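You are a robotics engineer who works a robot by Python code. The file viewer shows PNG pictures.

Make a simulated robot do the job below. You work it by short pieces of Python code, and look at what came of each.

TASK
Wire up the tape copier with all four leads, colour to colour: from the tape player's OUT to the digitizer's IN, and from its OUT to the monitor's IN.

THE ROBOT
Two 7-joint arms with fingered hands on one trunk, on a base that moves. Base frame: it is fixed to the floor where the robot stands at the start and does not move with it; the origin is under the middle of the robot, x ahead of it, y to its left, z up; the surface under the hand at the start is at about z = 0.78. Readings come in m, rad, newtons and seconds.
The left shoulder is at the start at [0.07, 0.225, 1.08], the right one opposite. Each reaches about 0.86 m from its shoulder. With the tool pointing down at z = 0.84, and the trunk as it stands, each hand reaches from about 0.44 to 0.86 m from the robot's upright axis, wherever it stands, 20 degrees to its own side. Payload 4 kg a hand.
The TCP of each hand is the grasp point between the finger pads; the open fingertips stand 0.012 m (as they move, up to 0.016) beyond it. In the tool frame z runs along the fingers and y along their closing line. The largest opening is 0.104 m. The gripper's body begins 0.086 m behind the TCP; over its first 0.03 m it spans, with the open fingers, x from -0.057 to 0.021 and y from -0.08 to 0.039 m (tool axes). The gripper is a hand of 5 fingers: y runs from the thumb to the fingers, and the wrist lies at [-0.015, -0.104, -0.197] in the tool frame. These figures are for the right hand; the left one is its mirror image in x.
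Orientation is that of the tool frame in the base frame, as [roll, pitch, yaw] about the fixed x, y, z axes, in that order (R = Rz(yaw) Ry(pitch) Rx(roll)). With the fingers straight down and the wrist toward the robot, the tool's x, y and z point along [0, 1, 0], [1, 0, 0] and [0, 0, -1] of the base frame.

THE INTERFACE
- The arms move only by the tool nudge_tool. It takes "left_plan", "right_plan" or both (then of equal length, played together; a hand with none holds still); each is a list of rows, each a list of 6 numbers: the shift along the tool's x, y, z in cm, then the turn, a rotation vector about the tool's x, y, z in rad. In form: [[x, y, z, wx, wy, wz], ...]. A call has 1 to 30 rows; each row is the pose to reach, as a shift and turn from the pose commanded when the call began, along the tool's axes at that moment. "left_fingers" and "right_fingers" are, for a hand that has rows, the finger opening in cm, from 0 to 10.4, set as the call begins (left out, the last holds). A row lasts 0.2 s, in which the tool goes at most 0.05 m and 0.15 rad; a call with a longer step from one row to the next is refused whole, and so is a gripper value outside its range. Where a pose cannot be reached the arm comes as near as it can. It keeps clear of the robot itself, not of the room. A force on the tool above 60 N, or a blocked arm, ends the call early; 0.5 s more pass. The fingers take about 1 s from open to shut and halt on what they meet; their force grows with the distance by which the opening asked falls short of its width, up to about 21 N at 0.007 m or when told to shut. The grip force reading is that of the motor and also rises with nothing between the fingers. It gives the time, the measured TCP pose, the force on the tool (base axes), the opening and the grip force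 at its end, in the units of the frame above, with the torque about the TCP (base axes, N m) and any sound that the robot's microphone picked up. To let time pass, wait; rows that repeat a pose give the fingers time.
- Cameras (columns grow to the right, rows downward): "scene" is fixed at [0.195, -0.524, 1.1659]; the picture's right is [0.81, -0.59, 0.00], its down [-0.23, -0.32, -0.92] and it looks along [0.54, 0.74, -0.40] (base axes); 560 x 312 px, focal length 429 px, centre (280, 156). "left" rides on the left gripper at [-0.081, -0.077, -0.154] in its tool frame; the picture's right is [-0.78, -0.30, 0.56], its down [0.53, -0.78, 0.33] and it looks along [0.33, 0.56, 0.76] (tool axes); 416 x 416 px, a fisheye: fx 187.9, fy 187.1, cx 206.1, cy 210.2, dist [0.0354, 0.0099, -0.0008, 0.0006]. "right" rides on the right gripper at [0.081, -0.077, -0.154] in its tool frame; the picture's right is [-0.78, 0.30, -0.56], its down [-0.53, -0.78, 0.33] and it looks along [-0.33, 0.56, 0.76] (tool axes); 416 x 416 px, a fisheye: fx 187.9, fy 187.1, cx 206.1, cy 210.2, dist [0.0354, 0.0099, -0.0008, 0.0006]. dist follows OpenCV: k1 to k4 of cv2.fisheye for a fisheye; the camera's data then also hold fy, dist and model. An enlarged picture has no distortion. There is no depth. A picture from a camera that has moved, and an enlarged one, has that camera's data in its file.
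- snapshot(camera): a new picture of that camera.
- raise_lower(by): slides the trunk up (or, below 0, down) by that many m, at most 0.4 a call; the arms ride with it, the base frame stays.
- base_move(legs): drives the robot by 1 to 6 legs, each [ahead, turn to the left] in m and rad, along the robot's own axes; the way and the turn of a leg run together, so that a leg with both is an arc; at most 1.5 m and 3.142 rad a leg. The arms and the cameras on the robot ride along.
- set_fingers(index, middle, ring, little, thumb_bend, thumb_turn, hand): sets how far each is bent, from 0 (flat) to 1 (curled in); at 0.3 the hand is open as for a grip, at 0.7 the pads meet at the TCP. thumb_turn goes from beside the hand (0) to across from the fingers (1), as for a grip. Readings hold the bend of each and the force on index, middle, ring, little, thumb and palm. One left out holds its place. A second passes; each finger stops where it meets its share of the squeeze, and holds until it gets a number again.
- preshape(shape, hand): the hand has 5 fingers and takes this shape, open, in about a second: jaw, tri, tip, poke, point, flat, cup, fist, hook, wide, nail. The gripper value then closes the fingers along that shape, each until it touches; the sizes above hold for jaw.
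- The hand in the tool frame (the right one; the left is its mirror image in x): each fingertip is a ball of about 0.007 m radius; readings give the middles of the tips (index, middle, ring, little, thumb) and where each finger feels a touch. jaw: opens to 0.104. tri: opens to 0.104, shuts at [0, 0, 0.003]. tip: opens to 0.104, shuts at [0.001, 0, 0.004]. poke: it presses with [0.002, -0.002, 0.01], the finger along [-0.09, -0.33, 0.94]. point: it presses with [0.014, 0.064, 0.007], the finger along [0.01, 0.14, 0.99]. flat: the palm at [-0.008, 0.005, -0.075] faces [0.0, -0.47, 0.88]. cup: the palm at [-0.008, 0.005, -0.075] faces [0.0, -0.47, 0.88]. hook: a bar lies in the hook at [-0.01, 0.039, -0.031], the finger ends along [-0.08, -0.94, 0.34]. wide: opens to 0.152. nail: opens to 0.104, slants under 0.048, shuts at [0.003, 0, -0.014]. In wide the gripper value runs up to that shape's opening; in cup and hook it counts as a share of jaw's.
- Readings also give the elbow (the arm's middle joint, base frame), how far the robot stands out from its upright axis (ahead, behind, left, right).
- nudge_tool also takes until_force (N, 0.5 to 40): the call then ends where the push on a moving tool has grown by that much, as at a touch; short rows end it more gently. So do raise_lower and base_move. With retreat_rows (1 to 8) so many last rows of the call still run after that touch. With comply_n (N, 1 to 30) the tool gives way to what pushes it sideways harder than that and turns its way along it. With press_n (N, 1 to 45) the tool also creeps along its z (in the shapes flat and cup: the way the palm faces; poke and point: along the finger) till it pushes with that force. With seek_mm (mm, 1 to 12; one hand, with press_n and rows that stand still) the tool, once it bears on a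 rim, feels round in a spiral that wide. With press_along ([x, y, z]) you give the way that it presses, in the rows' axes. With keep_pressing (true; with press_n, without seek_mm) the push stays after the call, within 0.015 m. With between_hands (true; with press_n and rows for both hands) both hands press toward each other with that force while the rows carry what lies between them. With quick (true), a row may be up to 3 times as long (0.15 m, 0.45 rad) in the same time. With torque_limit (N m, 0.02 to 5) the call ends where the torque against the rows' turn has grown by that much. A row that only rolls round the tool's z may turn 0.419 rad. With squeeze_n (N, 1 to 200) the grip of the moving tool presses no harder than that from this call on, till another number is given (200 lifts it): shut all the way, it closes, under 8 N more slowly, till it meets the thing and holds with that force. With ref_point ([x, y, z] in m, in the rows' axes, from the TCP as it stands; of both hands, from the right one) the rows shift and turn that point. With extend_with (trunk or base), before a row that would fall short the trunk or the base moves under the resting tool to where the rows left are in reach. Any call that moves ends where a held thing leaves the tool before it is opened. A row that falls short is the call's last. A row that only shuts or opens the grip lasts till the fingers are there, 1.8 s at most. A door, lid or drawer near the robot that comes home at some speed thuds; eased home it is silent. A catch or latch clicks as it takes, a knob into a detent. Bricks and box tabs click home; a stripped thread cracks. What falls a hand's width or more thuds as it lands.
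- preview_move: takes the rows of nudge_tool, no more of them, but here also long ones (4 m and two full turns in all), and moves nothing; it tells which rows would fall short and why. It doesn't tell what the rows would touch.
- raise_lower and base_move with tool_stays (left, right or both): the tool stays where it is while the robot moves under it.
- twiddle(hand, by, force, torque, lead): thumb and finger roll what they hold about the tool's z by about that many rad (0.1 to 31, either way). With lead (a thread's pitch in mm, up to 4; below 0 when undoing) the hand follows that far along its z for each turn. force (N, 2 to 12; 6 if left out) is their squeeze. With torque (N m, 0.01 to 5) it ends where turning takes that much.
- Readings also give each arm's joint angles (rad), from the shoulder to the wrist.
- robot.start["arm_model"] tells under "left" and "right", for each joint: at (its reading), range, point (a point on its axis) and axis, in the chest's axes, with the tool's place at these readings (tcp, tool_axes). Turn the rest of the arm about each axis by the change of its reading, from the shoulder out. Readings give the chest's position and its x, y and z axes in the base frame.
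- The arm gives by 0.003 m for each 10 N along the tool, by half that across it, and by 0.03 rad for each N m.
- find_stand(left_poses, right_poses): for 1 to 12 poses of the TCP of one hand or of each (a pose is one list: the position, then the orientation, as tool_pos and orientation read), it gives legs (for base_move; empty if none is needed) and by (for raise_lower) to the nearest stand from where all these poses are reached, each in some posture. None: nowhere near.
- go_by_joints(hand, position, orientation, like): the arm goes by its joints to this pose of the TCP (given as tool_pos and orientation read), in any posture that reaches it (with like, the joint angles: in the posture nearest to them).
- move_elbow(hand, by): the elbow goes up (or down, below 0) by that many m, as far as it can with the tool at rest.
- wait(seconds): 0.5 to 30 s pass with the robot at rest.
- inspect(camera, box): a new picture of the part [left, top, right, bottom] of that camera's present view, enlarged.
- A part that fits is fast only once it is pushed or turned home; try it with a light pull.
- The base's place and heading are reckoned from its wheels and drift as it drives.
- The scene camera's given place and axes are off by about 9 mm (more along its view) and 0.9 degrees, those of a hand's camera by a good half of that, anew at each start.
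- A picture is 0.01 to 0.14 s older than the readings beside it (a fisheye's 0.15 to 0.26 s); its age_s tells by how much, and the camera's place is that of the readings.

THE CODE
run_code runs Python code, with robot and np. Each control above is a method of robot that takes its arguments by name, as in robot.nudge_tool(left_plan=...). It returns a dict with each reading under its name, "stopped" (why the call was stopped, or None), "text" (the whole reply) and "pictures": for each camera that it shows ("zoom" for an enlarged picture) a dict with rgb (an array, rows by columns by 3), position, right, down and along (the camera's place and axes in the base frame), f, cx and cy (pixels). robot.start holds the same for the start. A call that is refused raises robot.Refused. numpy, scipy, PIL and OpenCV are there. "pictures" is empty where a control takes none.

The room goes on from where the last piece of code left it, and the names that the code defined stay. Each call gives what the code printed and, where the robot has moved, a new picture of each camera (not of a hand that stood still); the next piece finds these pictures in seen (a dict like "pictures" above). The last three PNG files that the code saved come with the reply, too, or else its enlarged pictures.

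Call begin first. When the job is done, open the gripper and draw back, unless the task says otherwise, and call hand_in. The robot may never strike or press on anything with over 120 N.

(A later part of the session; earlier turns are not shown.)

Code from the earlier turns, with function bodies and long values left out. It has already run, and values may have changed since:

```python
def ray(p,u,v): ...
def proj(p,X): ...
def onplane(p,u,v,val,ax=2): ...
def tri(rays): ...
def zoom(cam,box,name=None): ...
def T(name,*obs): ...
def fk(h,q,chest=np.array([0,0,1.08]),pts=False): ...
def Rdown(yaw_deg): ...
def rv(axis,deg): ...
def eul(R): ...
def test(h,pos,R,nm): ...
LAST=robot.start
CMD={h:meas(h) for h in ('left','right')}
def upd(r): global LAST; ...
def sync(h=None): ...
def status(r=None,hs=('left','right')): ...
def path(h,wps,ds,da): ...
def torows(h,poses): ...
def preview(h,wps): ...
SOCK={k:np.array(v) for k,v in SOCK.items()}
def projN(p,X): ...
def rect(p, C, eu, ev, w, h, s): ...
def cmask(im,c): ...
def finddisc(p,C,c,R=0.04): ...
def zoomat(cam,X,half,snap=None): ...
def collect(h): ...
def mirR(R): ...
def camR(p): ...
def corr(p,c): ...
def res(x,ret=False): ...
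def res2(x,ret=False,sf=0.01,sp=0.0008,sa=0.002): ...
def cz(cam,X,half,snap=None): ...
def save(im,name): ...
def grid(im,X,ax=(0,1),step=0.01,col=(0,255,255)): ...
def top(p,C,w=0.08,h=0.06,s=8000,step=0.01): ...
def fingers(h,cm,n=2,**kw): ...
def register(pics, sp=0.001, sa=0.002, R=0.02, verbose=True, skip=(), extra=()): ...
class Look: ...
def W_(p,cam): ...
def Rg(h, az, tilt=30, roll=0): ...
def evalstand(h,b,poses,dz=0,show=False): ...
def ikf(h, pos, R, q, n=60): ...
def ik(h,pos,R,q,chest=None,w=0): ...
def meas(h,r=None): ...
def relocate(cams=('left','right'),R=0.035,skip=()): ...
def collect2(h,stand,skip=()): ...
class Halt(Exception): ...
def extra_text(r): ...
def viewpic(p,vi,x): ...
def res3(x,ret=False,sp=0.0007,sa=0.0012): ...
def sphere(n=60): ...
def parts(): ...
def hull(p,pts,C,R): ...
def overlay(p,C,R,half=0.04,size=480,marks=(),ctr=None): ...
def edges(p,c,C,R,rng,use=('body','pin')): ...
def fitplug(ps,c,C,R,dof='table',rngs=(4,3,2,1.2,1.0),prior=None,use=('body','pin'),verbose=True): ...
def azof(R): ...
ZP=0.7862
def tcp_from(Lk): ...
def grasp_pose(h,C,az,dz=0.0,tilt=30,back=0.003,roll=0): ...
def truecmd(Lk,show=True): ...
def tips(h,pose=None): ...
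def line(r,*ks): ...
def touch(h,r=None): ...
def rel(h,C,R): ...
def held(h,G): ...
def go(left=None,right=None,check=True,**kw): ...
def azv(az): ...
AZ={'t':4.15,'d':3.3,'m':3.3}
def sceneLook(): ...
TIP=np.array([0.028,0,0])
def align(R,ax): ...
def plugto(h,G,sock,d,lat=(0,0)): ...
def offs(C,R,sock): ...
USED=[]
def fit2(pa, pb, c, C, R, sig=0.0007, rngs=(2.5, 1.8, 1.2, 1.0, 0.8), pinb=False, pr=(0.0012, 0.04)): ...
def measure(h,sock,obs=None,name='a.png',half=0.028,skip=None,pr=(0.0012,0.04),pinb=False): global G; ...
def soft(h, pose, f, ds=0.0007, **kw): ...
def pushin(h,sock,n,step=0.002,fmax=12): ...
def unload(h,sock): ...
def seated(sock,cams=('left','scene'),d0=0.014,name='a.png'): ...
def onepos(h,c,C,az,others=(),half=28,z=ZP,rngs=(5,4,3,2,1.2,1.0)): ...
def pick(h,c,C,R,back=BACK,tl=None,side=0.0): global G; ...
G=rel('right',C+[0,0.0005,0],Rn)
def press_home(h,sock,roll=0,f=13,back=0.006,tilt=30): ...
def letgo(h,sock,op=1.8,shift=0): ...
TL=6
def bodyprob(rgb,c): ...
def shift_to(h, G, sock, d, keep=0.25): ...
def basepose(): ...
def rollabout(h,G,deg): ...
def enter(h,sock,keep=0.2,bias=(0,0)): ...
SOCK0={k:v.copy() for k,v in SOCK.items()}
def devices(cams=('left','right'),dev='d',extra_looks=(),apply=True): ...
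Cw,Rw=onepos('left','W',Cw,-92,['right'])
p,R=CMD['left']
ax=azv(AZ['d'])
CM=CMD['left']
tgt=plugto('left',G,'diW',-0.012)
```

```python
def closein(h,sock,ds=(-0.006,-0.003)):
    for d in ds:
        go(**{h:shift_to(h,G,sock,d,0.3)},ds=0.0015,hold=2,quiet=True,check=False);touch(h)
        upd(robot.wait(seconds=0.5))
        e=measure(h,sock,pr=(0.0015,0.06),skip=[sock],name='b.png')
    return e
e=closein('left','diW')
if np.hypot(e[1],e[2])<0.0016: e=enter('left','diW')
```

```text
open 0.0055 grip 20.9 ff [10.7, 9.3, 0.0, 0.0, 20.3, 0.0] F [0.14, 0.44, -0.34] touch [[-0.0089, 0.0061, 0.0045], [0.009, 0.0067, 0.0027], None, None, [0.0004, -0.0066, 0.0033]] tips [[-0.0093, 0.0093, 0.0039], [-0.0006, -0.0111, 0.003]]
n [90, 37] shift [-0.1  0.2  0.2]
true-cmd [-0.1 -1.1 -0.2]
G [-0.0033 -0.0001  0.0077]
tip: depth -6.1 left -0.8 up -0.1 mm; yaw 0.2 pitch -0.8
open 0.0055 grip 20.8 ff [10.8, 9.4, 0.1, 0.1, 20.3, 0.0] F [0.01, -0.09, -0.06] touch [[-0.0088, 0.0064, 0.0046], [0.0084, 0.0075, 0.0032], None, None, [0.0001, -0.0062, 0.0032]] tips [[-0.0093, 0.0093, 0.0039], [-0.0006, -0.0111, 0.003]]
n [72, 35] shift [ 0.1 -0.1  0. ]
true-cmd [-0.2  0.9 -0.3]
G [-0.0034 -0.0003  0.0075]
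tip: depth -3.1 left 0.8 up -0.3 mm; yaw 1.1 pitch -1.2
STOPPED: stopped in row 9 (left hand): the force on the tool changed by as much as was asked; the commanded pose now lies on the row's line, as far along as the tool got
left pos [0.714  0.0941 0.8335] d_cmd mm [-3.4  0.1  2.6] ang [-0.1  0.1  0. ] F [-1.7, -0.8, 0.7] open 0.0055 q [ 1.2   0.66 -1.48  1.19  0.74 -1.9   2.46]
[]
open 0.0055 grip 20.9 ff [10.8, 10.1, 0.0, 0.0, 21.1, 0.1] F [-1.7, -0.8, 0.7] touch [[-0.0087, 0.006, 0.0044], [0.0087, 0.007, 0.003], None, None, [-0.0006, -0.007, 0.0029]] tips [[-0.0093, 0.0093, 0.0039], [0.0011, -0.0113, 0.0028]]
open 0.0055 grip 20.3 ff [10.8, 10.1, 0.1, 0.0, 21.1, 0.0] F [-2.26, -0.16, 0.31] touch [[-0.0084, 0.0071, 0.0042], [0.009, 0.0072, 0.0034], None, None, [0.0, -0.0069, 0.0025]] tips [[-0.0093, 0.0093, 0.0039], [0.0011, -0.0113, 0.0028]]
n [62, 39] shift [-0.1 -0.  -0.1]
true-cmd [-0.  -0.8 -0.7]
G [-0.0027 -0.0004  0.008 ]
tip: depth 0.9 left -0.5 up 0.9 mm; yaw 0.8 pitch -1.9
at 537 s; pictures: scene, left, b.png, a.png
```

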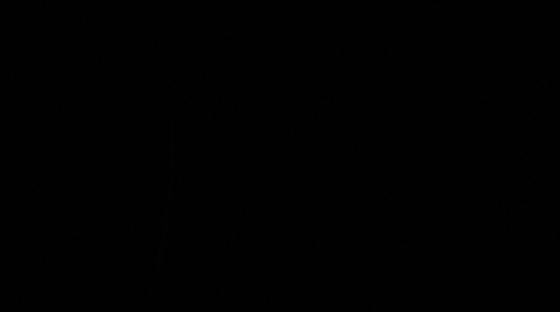

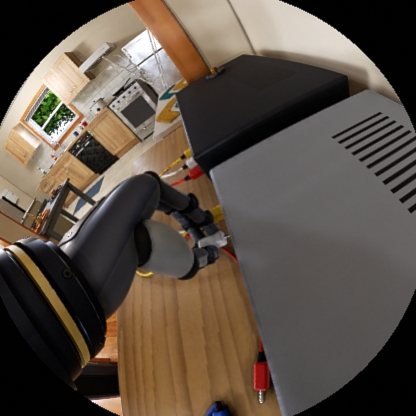

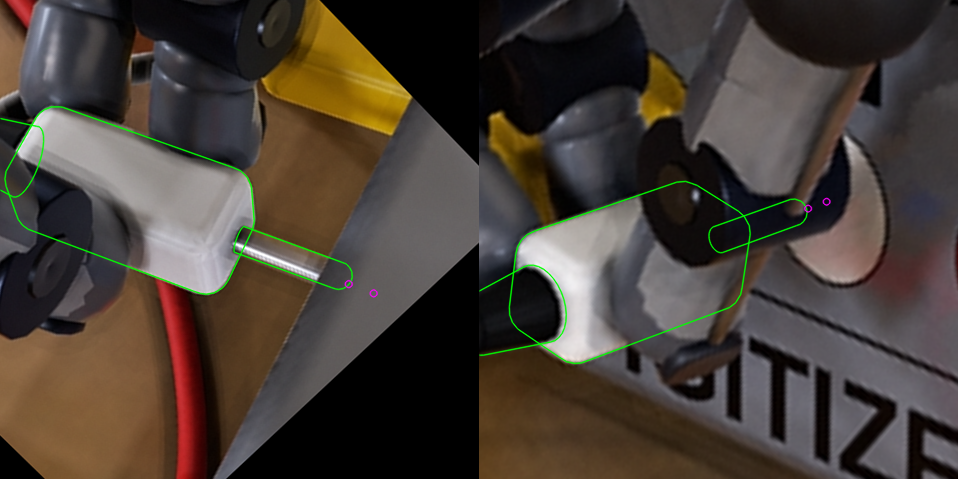

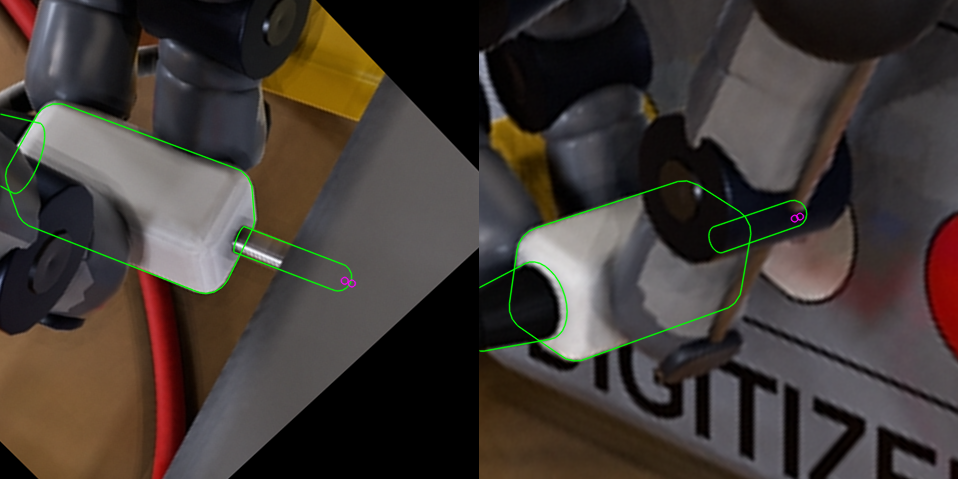

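```python
ax=azv(AZ['d']);p,R=CMD['left'];sd=azv(AZ['d']+90)
go(left=(p+[0,0,-0.001]+sd*0.0003,R),hold=2,quiet=True,check=False);touch('left')
p,R=CMD['left'];soft('left',(p+ax*0.004+[0,0,-0.0003],R),4.5)
upd(robot.wait(seconds=0.5));touch('left')
e=measure('left','diW',pr=(0.0015,0.04),skip=['diW'])
```

```text
open 0.0055 grip 20.8 ff [11.0, 9.9, 0.0, 0.0, 21.1, 0.0] F [-2.44, -0.56, 0.56] touch [[-0.0086, 0.0068, 0.004], [0.0084, 0.0069, 0.0028], None, None, [0.0005, -0.007, 0.0035]] tips [[-0.0093, 0.0093, 0.0039], [0.0011, -0.0113, 0.0028]]
STOPPED: stopped in row 6 (left hand): the force on the tool changed by as much as was asked; the commanded pose now lies on the row's line, as far along as the tool got
left pos [0.7132 0.0925 0.8306] d_cmd mm [-4.8 -1.3 -0.9] ang [-0.1  0.1 -0. ] F [-1.6, -0.7, 0.9] open 0.0055 q [ 1.2   0.66 -1.48  1.18  0.74 -1.9   2.46]
[]
open 0.0055 grip 20.6 ff [11.5, 10.1, 0.0, 0.0, 22.0, 0.1] F [-1.6, -0.7, 0.9] touch [[-0.0063, 0.006, 0.004], [0.0086, 0.0071, 0.0031], None, None, [-0.0001, -0.0071, 0.0026]] tips [[-0.007, 0.0099, 0.0037], [0.0011, -0.0113, 0.0028]]
open 0.0055 grip 21.0 ff [11.4, 10.3, 0.0, 0.0, 22.0, 0.0] F [-2.74, -0.89, 0.4] touch [[-0.0075, 0.0055, 0.0039], [0.0091, 0.0075, 0.0027], None, None, [0.0002, -0.0066, 0.0022]] tips [[-0.007, 0.0099, 0.0037], [0.0011, -0.0113, 0.0028]]
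n [59, 36] shift [-0.1  0.3  0.4]
true-cmd [ 1.   0.3 -0. ]
G [-0.0024 -0.0004  0.0073]
tip: depth 0.8 left -0.5 up -0.2 mm; yaw 2.1 pitch -0.9
at 540 s; pictures: scene, a.png
```

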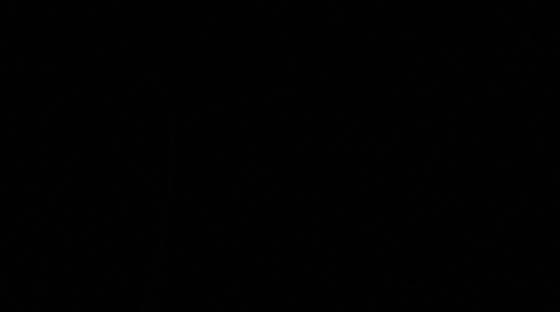

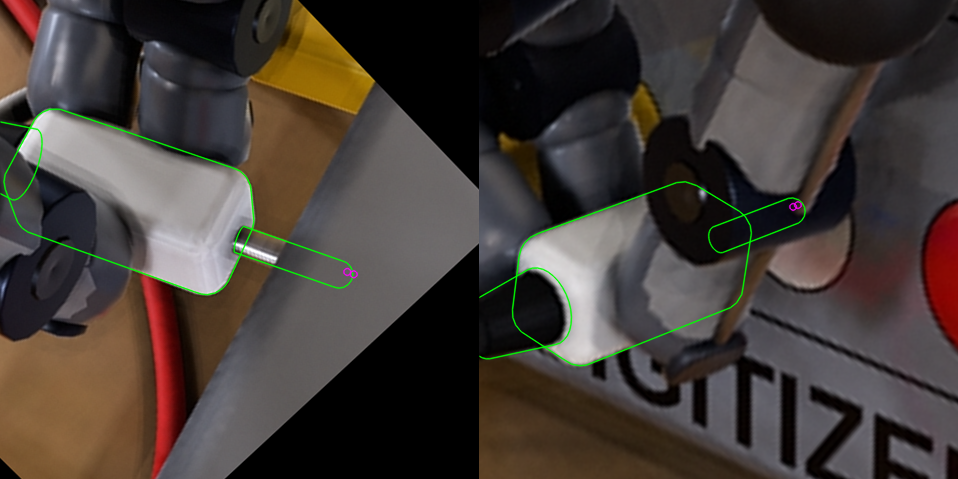

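```python
p,R=CMD['left']
go(left=[(p-ax*0.003,R),(p-ax*0.003+sd*0.0014,R)],ds=0.001,hold=2,quiet=True,check=False);touch('left')
upd(robot.wait(seconds=0.5))
e=measure('left','diW',pr=(0.0015,0.04),skip=['diW'],name='b.png')
p,R=CMD['left'];corr_=sd*np.clip(0.0008-e[1],-0.001,0.001)*0.6+np.array([0,0,-e[2]*0.6])
go(left=(p+corr_,R),hold=1,quiet=True,check=False)
p,R=CMD['left'];soft('left',(p+ax*(0.005-e[0]),R),4.5)
upd(robot.wait(seconds=0.5));touch('left')
e=measure('left','diW',pr=(0.0015,0.04),skip=['diW'])
```

```text
open 0.0053 grip 20.2 ff [10.8, 10.3, 0.1, 0.0, 21.1, 0.0] F [-0.33, -0.25, -0.21] touch [[-0.0076, 0.006, 0.004], [0.008, 0.006, 0.0024], None, None, [0.0002, -0.0074, 0.0029]] tips [[-0.007, 0.0104, 0.0059], [-0.0001, -0.0107, 0.0028]]
n [65, 38] shift [-0.1 -0.  -0.1]
true-cmd [1.3 0.2 0.4]
G [-0.0029 -0.0003  0.0079]
tip: depth -0.4 left 2.2 up -0.5 mm; yaw 4.2 pitch -1.3
left pos [0.716  0.095  0.8319] d_cmd mm [-1.9  1.1  0.6] ang [-0.1  0.2  0.1] F [-0.3, -1.1, -1.4] open 0.0052 q [ 1.2   0.65 -1.48  1.17  0.74 -1.9   2.44]
open 0.0052 grip 20.8 ff [10.4, 11.0, 0.0, 0.0, 21.9, 0.1] F [-0.3, -1.1, -1.4] touch [[-0.0055, 0.0065, 0.0036], [0.0084, 0.0059, 0.0036], None, None, [0.0006, -0.0067, 0.0033]] tips [[-0.0064, 0.0102, 0.0051], [0.0016, -0.0106, 0.004]]
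open 0.0052 grip 20.8 ff [10.4, 10.9, 0.0, 0.0, 21.9, 0.0] F [-0.72, -0.66, -1.09] touch [[-0.006, 0.0066, 0.0039], [0.0077, 0.0055, 0.0048], None, None, [0.0012, -0.0071, 0.003]] tips [[-0.0064, 0.0102, 0.0051], [0.0016, -0.0106, 0.004]]
n [44, 32] shift [ 0.  -0.  -0.1]
true-cmd [-0.9  0.3  0.4]
G [-0.0023 -0.0005  0.0078]
tip: depth 3.5 left 1.2 up -0.9 mm; yaw 3.0 pitch -3.5
at 545 s; pictures: scene, b.png, a.png
```

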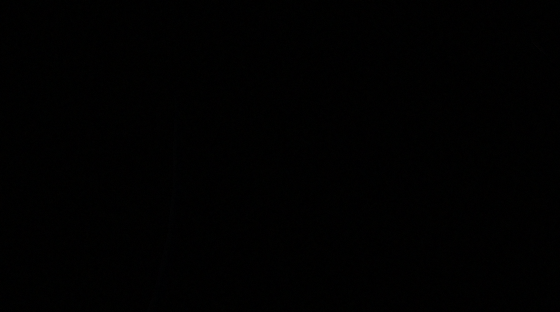

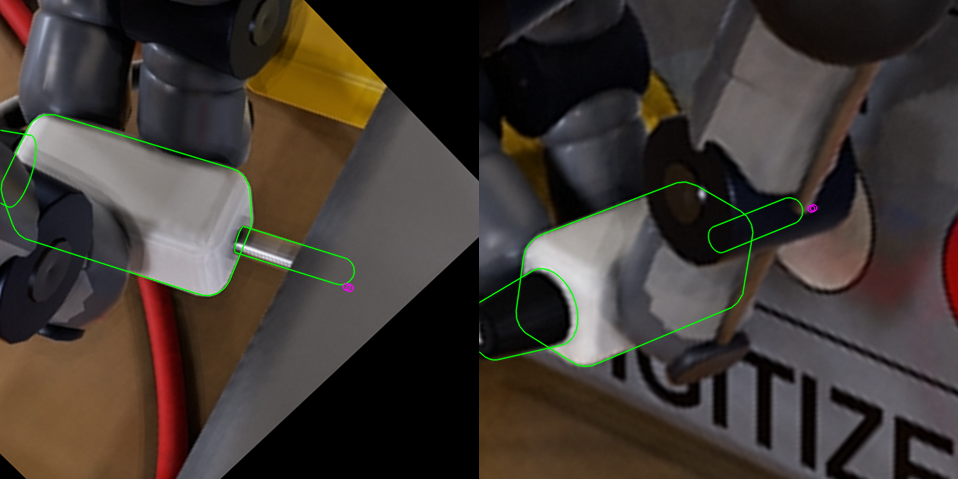

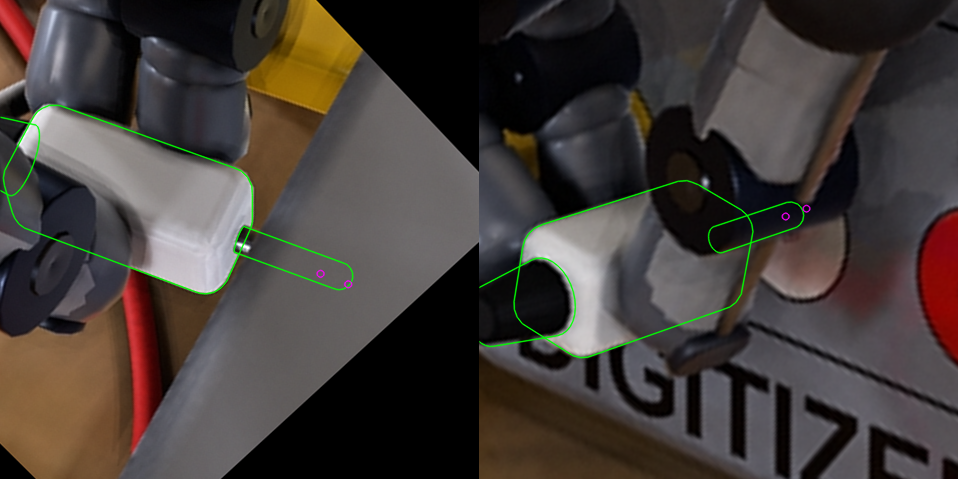

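```python
p,R=CMD['left'];go(left=(p+[0,0,-0.001],R),hold=3,quiet=True,check=False)
pushin('left','diW',6,fmax=11.5)
pushin('left','diW',7,step=0.0012,fmax=11.5)
letgo('left','diW',op=1.8,shift=-0.001)
USED.append('diW')
go(left=([0.56,0.04,0.92],Rg('left',-35,20)),quiet=True);upd(robot.wait(seconds=0.7))
devices()
e=seated('diW',cams=('right','left'))
```

```text
adv 3.9 F [-2.2  0.3 -0. ] ff [12.1, 9.6, 0.1, 0.0, 22.0, 0.1] touch [[-0.0056, 0.0062, 0.0052], [0.0077, 0.0058, 0.0029], [-0.0001, -0.0072, 0.0031]]
adv 6.3 F [-2.4 -1.3  0.1] ff [11.9, 10.0, 0.0, 0.0, 22.7, 0.0] touch [[-0.006, 0.0064, 0.0031], [0.008, 0.0061, 0.0028], [0.0001, -0.0071, 0.0025]]
adv 5.9 F [-4.1 -1.3  0.1] ff [11.9, 10.6, 0.1, 0.0, 23.3, 0.1] touch [[-0.006, 0.0059, 0.0039], [0.0087, 0.0064, 0.0031], [0.0009, -0.0069, 0.003]]
adv 7.5 F [-6.2 -1.2  0.1] ff [11.6, 10.9, 0.0, 0.0, 23.5, 0.0] touch [[-0.0052, 0.0059, 0.0044], [0.0092, 0.0058, 0.0043], [0.0015, -0.0071, 0.0029]]
adv 10.3 F [-8.5 -0.5  0.7] ff [12.2, 11.3, 0.0, 0.1, 23.1, 0.0] touch [[-0.0061, 0.0054, 0.004], [0.0088, 0.0062, 0.0032], [0.0003, -0.0069, 0.0028]]
adv 9.2 F [-9.6 -1.1  0.1] ff [11.7, 11.1, 0.0, 0.0, 23.2, 0.1] touch [[-0.0058, 0.0062, 0.004], [0.009, 0.0064, 0.0044], [0.0012, -0.007, 0.0029]]
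adv 0.4 F [-11.2  -0.4   0. ] ff [12.1, 11.1, 0.1, 0.1, 23.1, 0.1] touch [[-0.0054, 0.006, 0.0041], [0.0088, 0.0067, 0.0034], [0.001, -0.0072, 0.0031]]
adv 2.9 F [-10.3  -0.2  -1.4] ff [11.8, 10.8, 0.0, 0.1, 22.8, 0.0] touch [[-0.0061, 0.0059, 0.0042], [0.009, 0.006, 0.0034], [-0.0001, -0.007, 0.0024]]
adv 4.0 F [-10.1  -0.4   0. ] ff [11.9, 10.9, 0.0, 0.1, 22.8, 0.0] touch [[-0.0065, 0.0062, 0.0038], [0.0093, 0.0056, 0.0041], [0.0004, -0.0074, 0.0027]]
adv 5.0 F [-15.8   0.1   0.3] ff [13.0, 11.4, 0.0, 0.1, 23.1, 0.1] touch [[-0.0072, 0.006, 0.003], [0.011, 0.0064, 0.0035], [0.0006, -0.007, 0.0034]]
[-9.83, 0.49, 0.2] [-7.29, 0.16, 0.25] [-4.49, 0.07, 0.09] [-7.58, 0.66, -0.43] [-4.37, 1.62, -0.21] [-1.2, 2.34, -1.32] 
open 0.0178 grip 0.1 ff [0.0, 0.0, 0.0, 0.0, 0.0, 0.0] F [-0.26, 0.79, -0.35] touch None tips [[-0.0091, 0.0159, 0.0041], [0.0002, -0.0172, 0.0032]]
left pos [0.6778 0.0917 0.9103] d_cmd mm [ 0.8  0.  -1.4] ang [0. 0. 0.] F [0.2, 1.2, 0.8] open 0.0178 q [ 1.47  0.79 -1.7   1.49  1.   -2.02  2.59]
[(0, 'tiY'), (0, 'tiW'), (0, 'tiR'), (0, 'diR'), (0, 'doB'), (0, 'miB'), (0, 'moB'), (1, 'diR'), (1, 'doB')]
shift mm [ 0.0248 -0.0369] turn deg 0.004391071978778048 sd [0.1347 0.142 ] 0.10088729010463396 rms 0.03176807096453675
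tip: depth 14.3 left 0.0 up 0.0 mm; yaw 0.0 pitch 0.1
roll 7.3
at 577 s; pictures: scene, left, a.png
```

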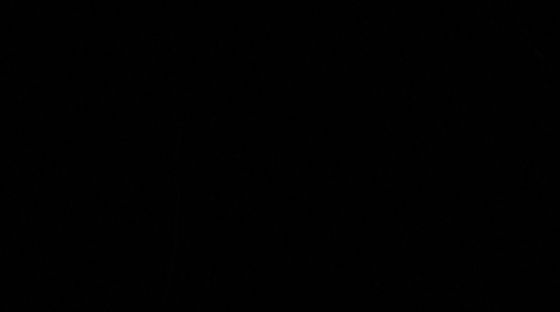

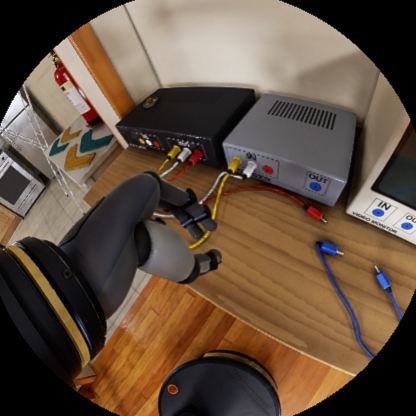

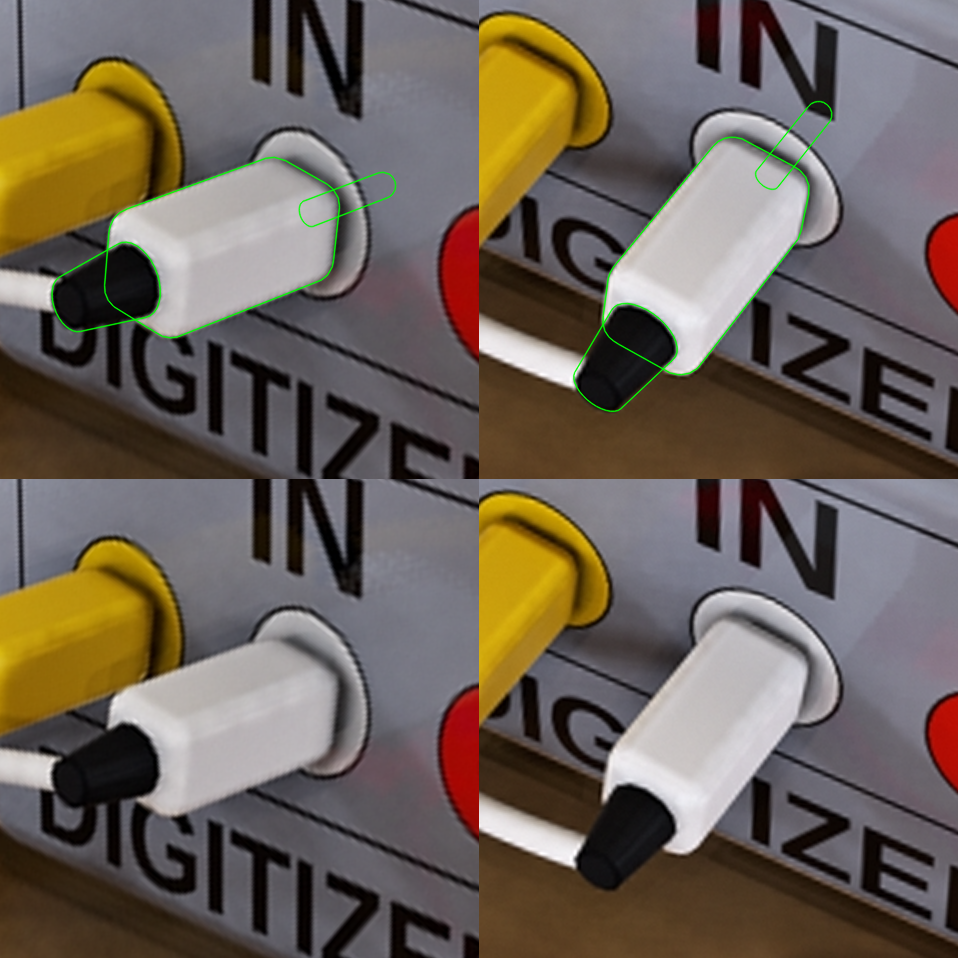

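```python
upd(robot.preshape(shape='point',hand='left'));print(LAST['left_fingertips'])
IT=np.array(LAST['left_fingertips'][0])
Rp=Rg('left',-87,0,8);print(Rp@np.array([0,1,0]),Rp@np.array([0,0,1]))
Cr=np.array([0.721,-0.039,ZP])
def fpose(X,R=None):
    R=Rp if R is None else R
    return np.array(X)-R@IT,R
go(left=[([0.60,0.0,0.92],Rp),fpose([0.715,-0.035,0.86])],ds=0.02)
upd(robot.wait(seconds=0.6))
Cr,Rr_=onepos('left','R',Cr,-104,['right'])
```

```text
[[-0.0138, 0.0652, -0.0005], [0.0109, -0.0069, -0.0549], [0.0257, -0.0101, -0.0564], [0.0378, -0.0108, -0.0611], [-0.0169, 0.0392, -0.026]]
[0.9889 0.0518 0.1392] [ 0.139   0.0073 -0.9903]
left pos [ 0.6498 -0.0244  0.8491] d_cmd mm [-0.   0.2 -1.3] ang [ 0.2 -0.2  0.1] F [0.4, 0.6, 0.3] open 0.0001 q [ 1.46  1.01 -1.94  1.98  0.45 -1.13  1.7 ]
reg ['miB', 'moB'] before 0.89 after 0.04 mm [ 0.6 -0.9 -0.3] [-0.   -0.01 -0.03]
true-cmd [ 1.1 -1.5 -1.7] [ 0.17 -0.17  0.05]
plug R [ 0.7241 -0.0424  0.7862] az -100.9 el 0.0 roll 0.0 n 110 med 0.10 bias 0.08 inl 0.90
reg ['doB', 'tiR', 'tiW', 'tiY'] before 1.07 after 0.04 mm [-0.3 -1.   0.1] [-0.04  0.    0.08]
at 582 s; pictures: scene, left, a.png
```

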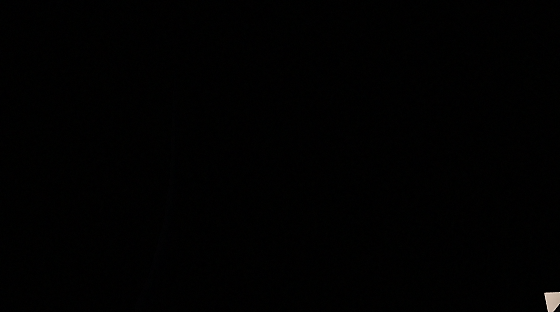

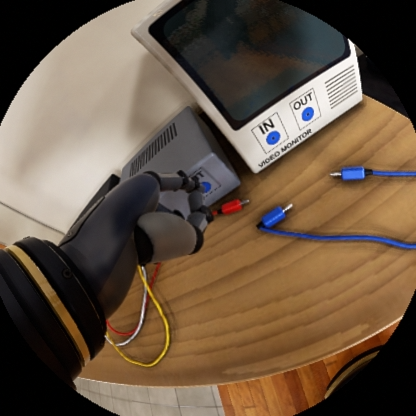

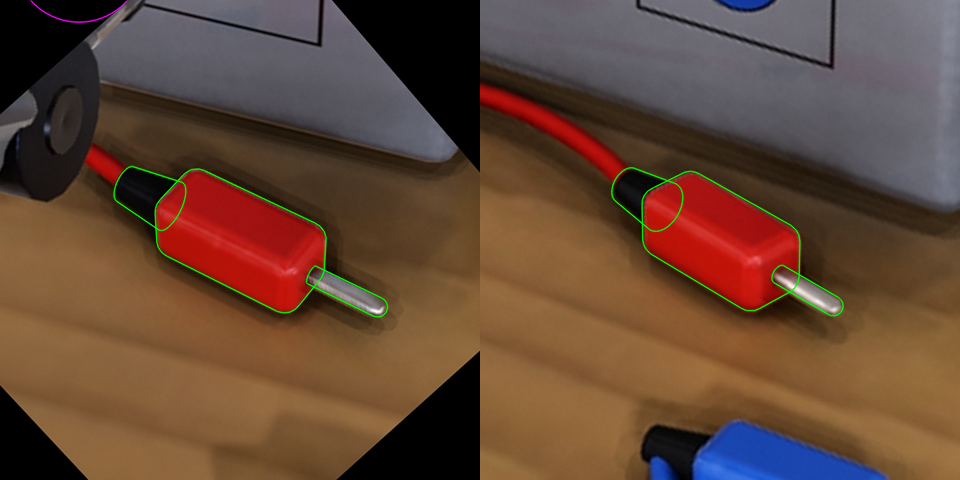

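```python
X0=np.array([0.7395,-0.040,0.0])
go(left=fpose(X0+[-0.012,0,0.83]),ds=0.008,until_force=4,quiet=True)
go(left=fpose(X0+[-0.001,0,0.806]),ds=0.003,until_force=4,hold=1,quiet=True);touch('left')
upd(robot.wait(seconds=0.5));truecmd(Look('left',skip=tuple(USED)))
go(left=fpose(X0+[0,0,0.7905]),ds=0.002,until_force=4,hold=2);touch('left')
B_=Look('right',skip=tuple(USED),verbose=False);save(overlay(B_.z(Cr,24),Cr,Rr_,0.04,marks=[(tips('left')[0],0.007)]),'b.png')
go(left=fpose(X0+[-0.022,0.003,0.7905]),ds=0.002,until_force=4,hold=1);touch('left')
upd(robot.wait(seconds=0.5))
B_=Look('right',skip=tuple(USED),verbose=False);save(overlay(B_.z(Cr-[0.02,0,0],28),Cr-[0.02,0,0],None,0.05,marks=[(tips('left')[0],0.007)]),'a.png')
```

```text
open 0.0001 grip 0.0 ff [0.0, 0.0, 0.0, 0.0, 0.0, 0.1] F [0.2, 0.1, -0.6] touch None tips [[-0.014, 0.0628, 0.0], [-0.0181, 0.0302, -0.0273]]
reg ['miB', 'moB'] before 0.27 after 0.00 mm [ 0.1 -0.1  0.2] [-0.   -0.01 -0.01]
true-cmd [-0.6  0.5  0.1] [-0.17  0.13 -0.02]
left pos [ 0.6761 -0.0292  0.7813] d_cmd mm [1.8 0.4 0.4] ang [ 0.2 -0.3  0.1] F [-0.1, -0.2, 0.4] open 0.0001 q [ 1.34  0.9  -1.96  1.78  0.35 -1.02  1.78]
open 0.0001 grip 0.1 ff [0.1, 0.0, 0.1, 0.0, 0.0, 0.1] F [0.07, -0.32, 0.23] touch None tips [[-0.014, 0.0628, 0.0], [-0.0181, 0.0302, -0.0273]]
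left pos [ 0.6508 -0.0245  0.781 ] d_cmd mm [-1.5  2.1  0.1] ang [ 0.2 -0.3  0.1] F [0.4, -0.2, 0.0] open 0.0001 q [ 1.31  0.94 -1.96  1.86  0.3  -1.06  1.81]
open 0.0001 grip 0.1 ff [0.1, 0.1, 0.1, 0.0, 0.1, 0.0] F [0.4, -0.2, 0.0] touch None tips [[-0.014, 0.0628, 0.0], [-0.0181, 0.0302, -0.0273]]
at 593 s; pictures: scene, left, b.png, a.png
```

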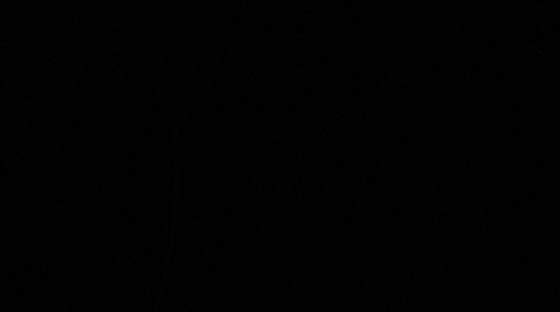

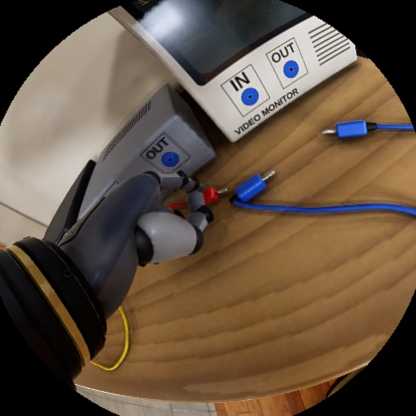

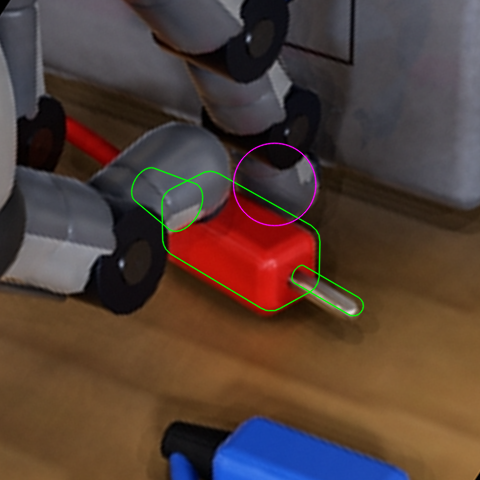

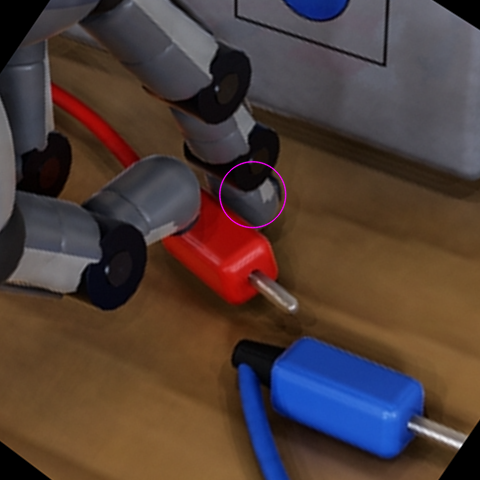

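```python
go(left=[fpose(X0+[-0.019,0.009,0.7905]),fpose(X0+[-0.040,0.011,0.7905])],ds=0.002,until_force=4,hold=1,quiet=True);touch('left')
go(left=[fpose(X0+[-0.037,0.011,0.7905]),fpose(X0+[-0.037,0.011,0.83]),([0.65,-0.02,0.87],Rg('left',-90,TL))],ds=0.012,quiet=True)
upd(robot.preshape(shape='tri',hand='left'));fingers('left',2.2,5)
go(left=grasp_pose('left',[0.675,-0.035,ZP],-90,0.06,TL,0.0035),ds=0.012,until_force=4,quiet=True)
upd(robot.wait(seconds=0.6))
B_=Look('right',skip=tuple(USED));A_=Look('left',skip=tuple(USED))
save(np.hstack([top(x_.z([0.68,-0.04,ZP],34),[0.68,-0.04,ZP],0.1,0.09,5000) for x_ in (A_,B_)]),'a.png')
```

```text
open 0.0001 grip 0.2 ff [0.0, 0.0, 0.0, 0.1, 0.1, 0.1] F [0.1, -0.9, -0.8] touch None tips [[-0.014, 0.0628, 0.0], [-0.0181, 0.0302, -0.0273]]
reg ['doB', 'tiR', 'tiW', 'tiY'] before 1.28 after 0.03 mm [-0.3 -0.9  0.2] [-0.05 -0.    0.1 ]
reg ['miB', 'moB'] before 0.59 after 0.04 mm [ 0.1 -0.6 -0.6] [ 0.    0.02 -0.02]
at 604 s; pictures: scene, left, a.png
```

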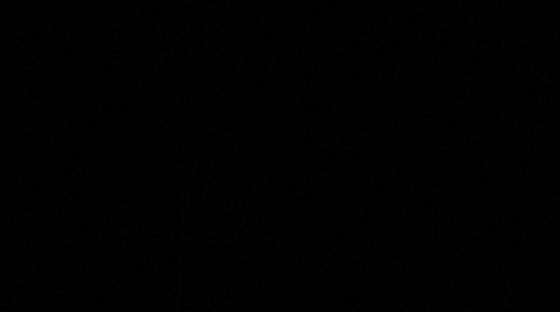

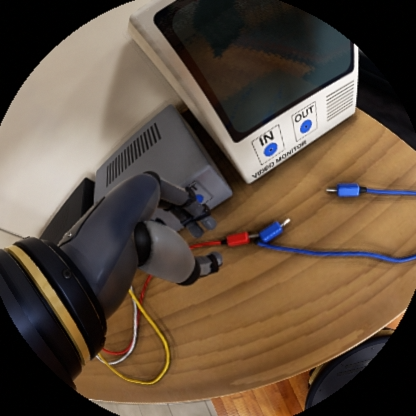

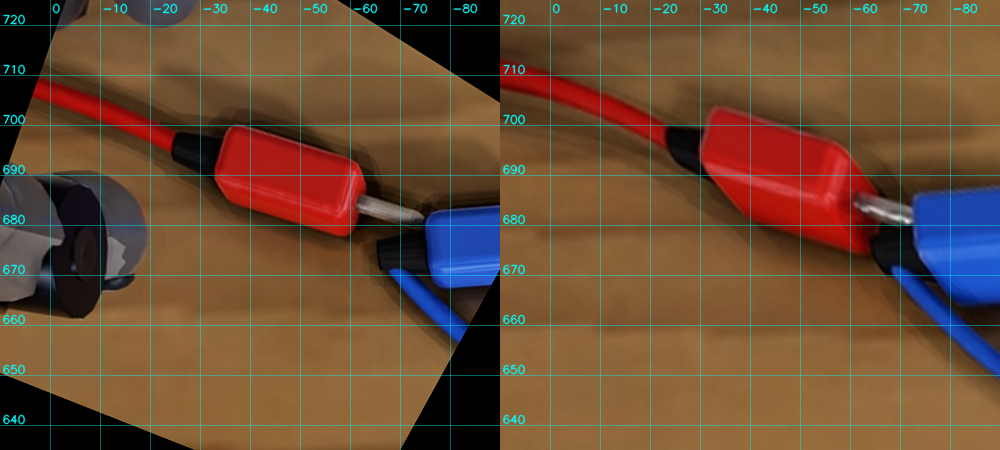

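```python
Cr,Rr_=onepos('left','R',[0.689,-0.047,ZP],-106)
go(left=grasp_pose('left',Cr,azof(Rr_),0.04,TL,0.0033),ds=0.005,da=0.05,until_force=4,quiet=True);touch('left')
pick('left','R',Cr,Rr_,back=0.0033,tl=TL)
```

```text
reg ['miB', 'moB'] before 0.59 after 0.04 mm [ 0.1 -0.6 -0.6] [ 0.    0.02 -0.02]
true-cmd [ 0.4  0.6 -0.3] [ 0.23 -0.39 -0.15]
plug R [ 0.6887 -0.0483  0.7862] az -106.9 el 0.0 roll 0.0 n 115 med 0.07 bias 0.04 inl 0.86
open 0.0215 grip 0.0 ff [0.1, 0.1, 0.0, 0.0, 0.0, 0.1] F [-0.1, 0.0, 0.2] touch None tips [[-0.0089, 0.0186, 0.0033], [0.0006, -0.0192, 0.0028]]
reg ['miB', 'moB'] before 1.29 after 0.04 mm [ 1.2 -0.5  0.7] [ 0.   -0.05  0.  ]
true-cmd [ 0.3 -0.4 -0.1] [0.01 0.12 0.25]
plug R [ 0.6886 -0.0484  0.7862] az -106.8 el 0.0 roll 0.0 n 100 med 0.07 bias -0.00 inl 0.88
open 0.0215 grip 0.0 ff [0.0, 0.1, 0.0, 0.0, 0.0, 0.0] F [-0.09, 0.39, -0.28] touch None tips [[-0.0089, 0.0186, 0.0033], [0.0006, -0.0192, 0.0028]]
0.0038 [0.12, 0.3, -0.29] None
0.0028 [0.04, -0.43, 0.51] [None, [0.0128, 0.0153, 0.0124], None, None, None]
0.0018 [0.3, -0.15, 2.06] [None, [0.0137, 0.0163, 0.0121], None, None, None]
open 0.0075 grip 6.1 ff [3.5, 3.8, 0.0, 0.0, 6.0, 0.0] F [0.52, -0.33, 2.01] touch [[-0.0081, 0.0047, 0.0052], [0.011, 0.0068, 0.0074], None, None, [-0.0001, -0.0072, 0.0032]] tips [[-0.0082, 0.0105, 0.0053], [-0.0005, -0.013, 0.003]]
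open 0.0067 grip 21.0 ff [11.6, 9.2, 0.0, 0.0, 20.5, 0.0] F [-0.22, -0.28, 1.3] touch [[-0.0072, 0.0061, 0.0042], [0.0088, 0.006, 0.0033], None, None, [-0.0002, -0.0062, 0.0035]] tips [[-0.0079, 0.0101, 0.0034], [0.0001, -0.0119, 0.0025]]
true-cmd [-1.1  0.3  0. ] [0.06 0.19 0.12]
plug R [ 0.6879 -0.0474  0.7862] az -107.9 el 0.0 roll 0.0 n 94 med 0.19 bias 0.04 inl 0.77
G [-0.0025 -0.001   0.0061]
at 615 s; pictures: scene, left, a.png
```

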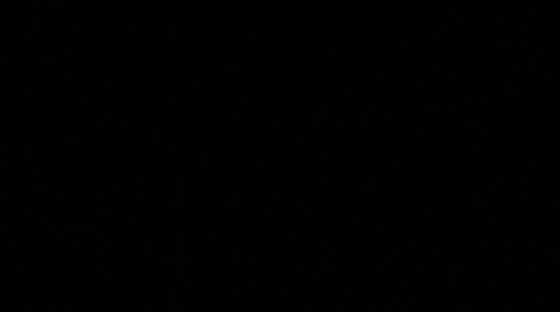

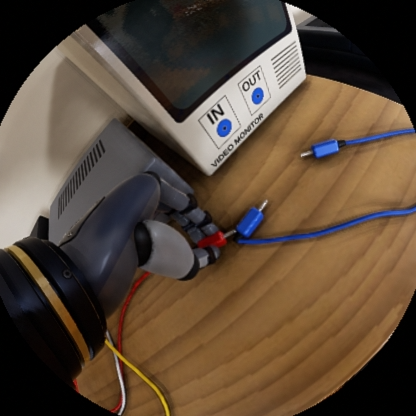

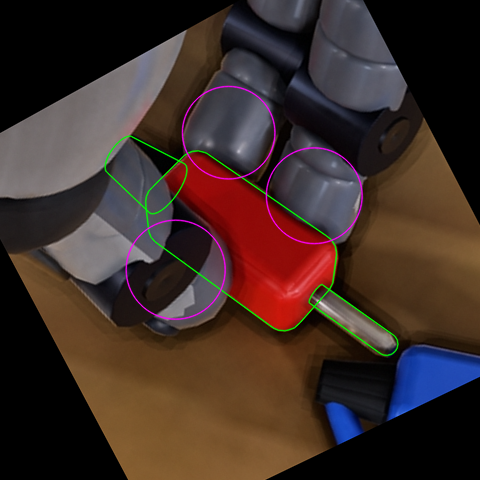

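```python
p,R=CMD['left']
r=go(left=(p+[-0.003,0.002,0.015],R),ds=0.004,hold=1,quiet=True);touch('left')
ax=azv(AZ['d'])
r=go(left=[(p+[-0.04,0.015,0.05],R),([0.60,0.02,0.845],Rg('left',-45,TL)),(SOCK['diR']-ax*0.095+[0,-0.005,0.014],Rg('left',AZ['d'],TL,3))],ds=0.025,da=0.1);touch('left')
upd(robot.wait(seconds=0.5))
e=measure('left','diR',pr=(0.002,0.1),name='b.png')
CM=CMD['left'];CMD['left']=rollabout('left',G,6);tgt=plugto('left',G,'diR',-0.012);CMD['left']=CM
r=go(left=tgt,ds=0.006,until_force=4,hold=1);touch('left')
upd(robot.wait(seconds=0.5))
e=measure('left','diR',pr=(0.002,0.1),skip=['diR'])
```

```text
open 0.0067 grip 21.0 ff [11.6, 8.8, 0.0, 0.1, 20.3, 0.0] F [1.0, 0.4, 0.3] touch [[-0.0063, 0.0059, 0.0034], [0.0084, 0.0055, 0.003], None, None, [0.0004, -0.0075, 0.0032]] tips [[-0.0079, 0.0101, 0.0034], [0.0001, -0.0119, 0.0025]]
left pos [0.6513 0.0559 0.8376] d_cmd mm [-0.1  0.9  0.2] ang [-0.1  0.1 -0.3] F [-1.7, 0.2, 0.1] open 0.0061 q [ 1.37  0.78 -1.72  1.56  1.03 -1.86  2.7 ]
open 0.0061 grip 20.9 ff [10.6, 9.5, 0.0, 0.0, 20.3, 0.1] F [-1.7, 0.2, 0.1] touch [[-0.0086, 0.0048, 0.0035], [0.0105, 0.0057, 0.0035], None, None, [0.0008, -0.0074, 0.0027]] tips [[-0.0078, 0.0103, 0.0043], [-0.0002, -0.012, 0.0032]]
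n [91, 40] shift [ 0.3 -0.3 -0.2]
true-cmd [ 0.3 -0.   0.1]
G [-0.0017 -0.0009  0.007 ]
tip: depth -64.6 left -6.7 up 6.8 mm; yaw -2.3 pitch -1.0
left pos [0.7047 0.0635 0.8298] d_cmd mm [ 0.9  1.1 -0.4] ang [-0.  -0.2  0.2] F [1.0, -0.3, -0.1] open 0.0061 q [ 1.36  0.63 -1.75  1.25  0.97 -1.85  2.6 ]
open 0.0061 grip 20.7 ff [10.6, 9.5, 0.1, 0.0, 20.1, 0.0] F [1.0, -0.3, -0.1] touch [[-0.0071, 0.0052, 0.0042], [0.0114, 0.0051, 0.0032], None, None, [0.001, -0.007, 0.0032]] tips [[-0.0078, 0.0103, 0.0043], [-0.0002, -0.012, 0.0032]]
n [92, 34] shift [-0.2  0.2  0.1]
true-cmd [ 1.3  0.8 -1.1]
G [-0.0016 -0.0009  0.0073]
tip: depth -10.7 left 0.5 up -2.0 mm; yaw -0.5 pitch -1.0
at 626 s; pictures: scene, left, b.png, a.png
```

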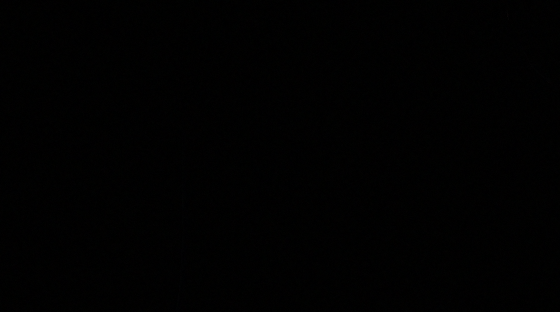

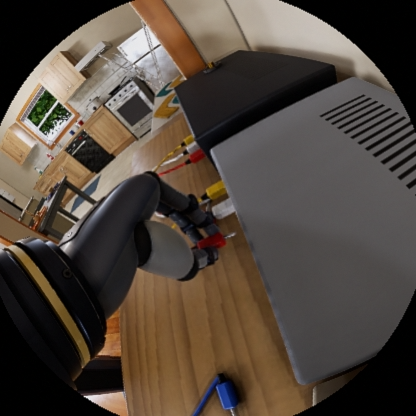

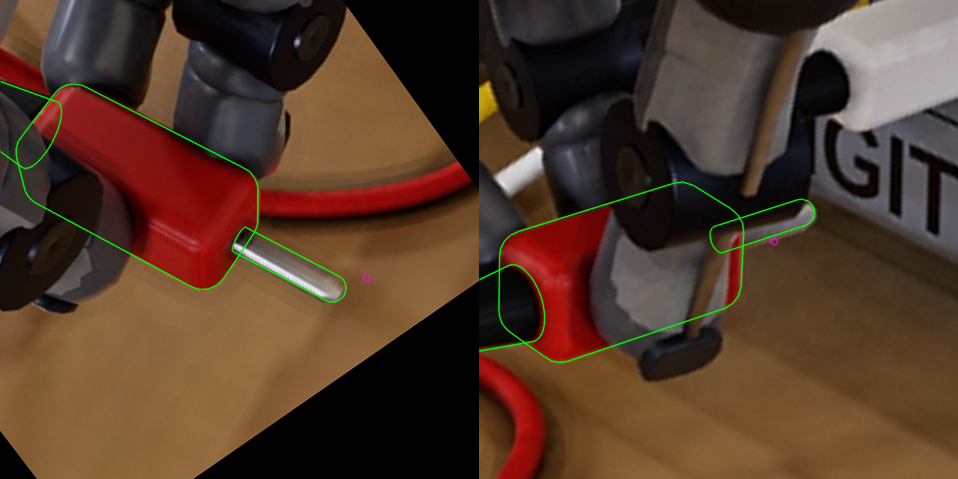

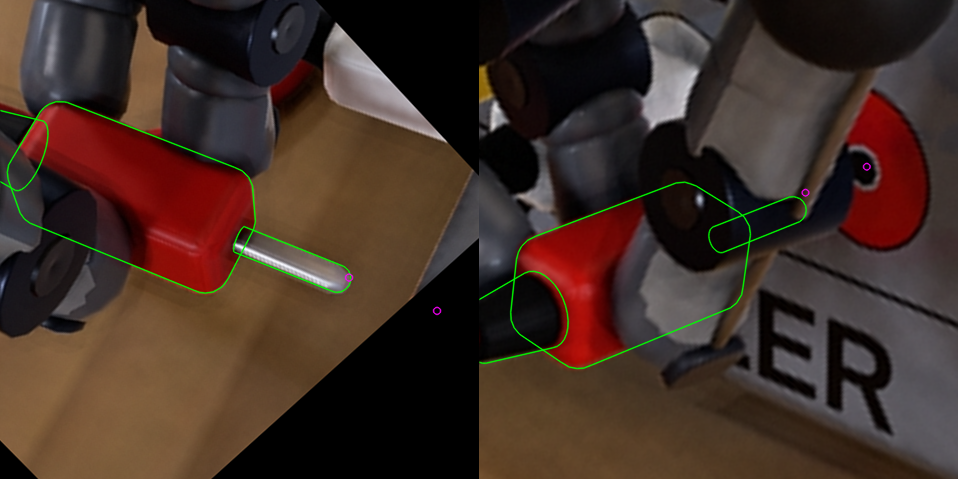

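```python
BIAS={'left':0.0007,'right':-0.0002}
def shift_to(h,G,sock,d,keep=0.25):
    C,R=held(h,G);ax=azv(AZ[sock[0]]);t=C+R@TIP-SOCK[sock]-azv(AZ[sock[0]]+90)*BIAS[h];lat=t-ax*(t@ax);p,Rt=CMD[h]
    return p-lat*(1-keep)+ax*(d-t@ax),Rt
e=closein('left','diR',(-0.007,-0.0045,-0.0025))
if np.hypot(e[1]-BIAS['left'],e[2])<0.0014: e=enter('left','diR',keep=0.35)
```

```text
open 0.0065 grip 20.5 ff [12.1, 9.1, 0.0, 0.1, 21.1, 0.0] F [-0.05, -0.05, 0.09] touch [[-0.0072, 0.005, 0.0038], [0.0111, 0.0059, 0.0027], None, None, [0.0009, -0.0071, 0.0024]] tips [[-0.0066, 0.0085, 0.0041], [0.0018, -0.0124, 0.0033]]
n [95, 33] shift [0.1 0.1 0.2]
true-cmd [-2.  -1.  -0.1]
G [-0.001  -0.0012  0.0068]
tip: depth -9.7 left 0.5 up -0.5 mm; yaw 1.9 pitch -1.4
open 0.0065 grip 20.7 ff [11.4, 9.9, 0.1, 0.1, 21.5, 0.0] F [0.17, 0.03, 0.06] touch [[-0.0058, 0.0049, 0.0045], [0.0106, 0.0058, 0.0027], None, None, [0.0034, -0.0075, 0.0029]] tips [[-0.0066, 0.0085, 0.0041], [0.0025, -0.0119, 0.0028]]
n [85, 34] shift [ 0.3 -0.5 -0.5]
true-cmd [0.4 0.5 1.6]
G [-0.0002 -0.0013  0.0072]
tip: depth -4.9 left 0.6 up 0.6 mm; yaw 0.9 pitch -2.2
open 0.0066 grip 21.1 ff [11.8, 9.2, 0.1, 0.0, 21.3, 0.0] F [0.16, -0.29, -0.01] touch [[-0.0066, 0.005, 0.0042], [0.0109, 0.0062, 0.0032], None, None, [0.0018, -0.0077, 0.0032]] tips [[-0.0066, 0.0085, 0.0041], [0.0026, -0.0116, 0.0029]]
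n [72, 34] shift [ 0.3 -0.4 -0.3]
true-cmd [ 0.6  0.8 -1.2]
G [-0.0004 -0.0011  0.0073]
tip: depth -1.7 left 2.2 up -1.2 mm; yaw 2.1 pitch -2.3
at 639 s; pictures: scene, left, b.png
```

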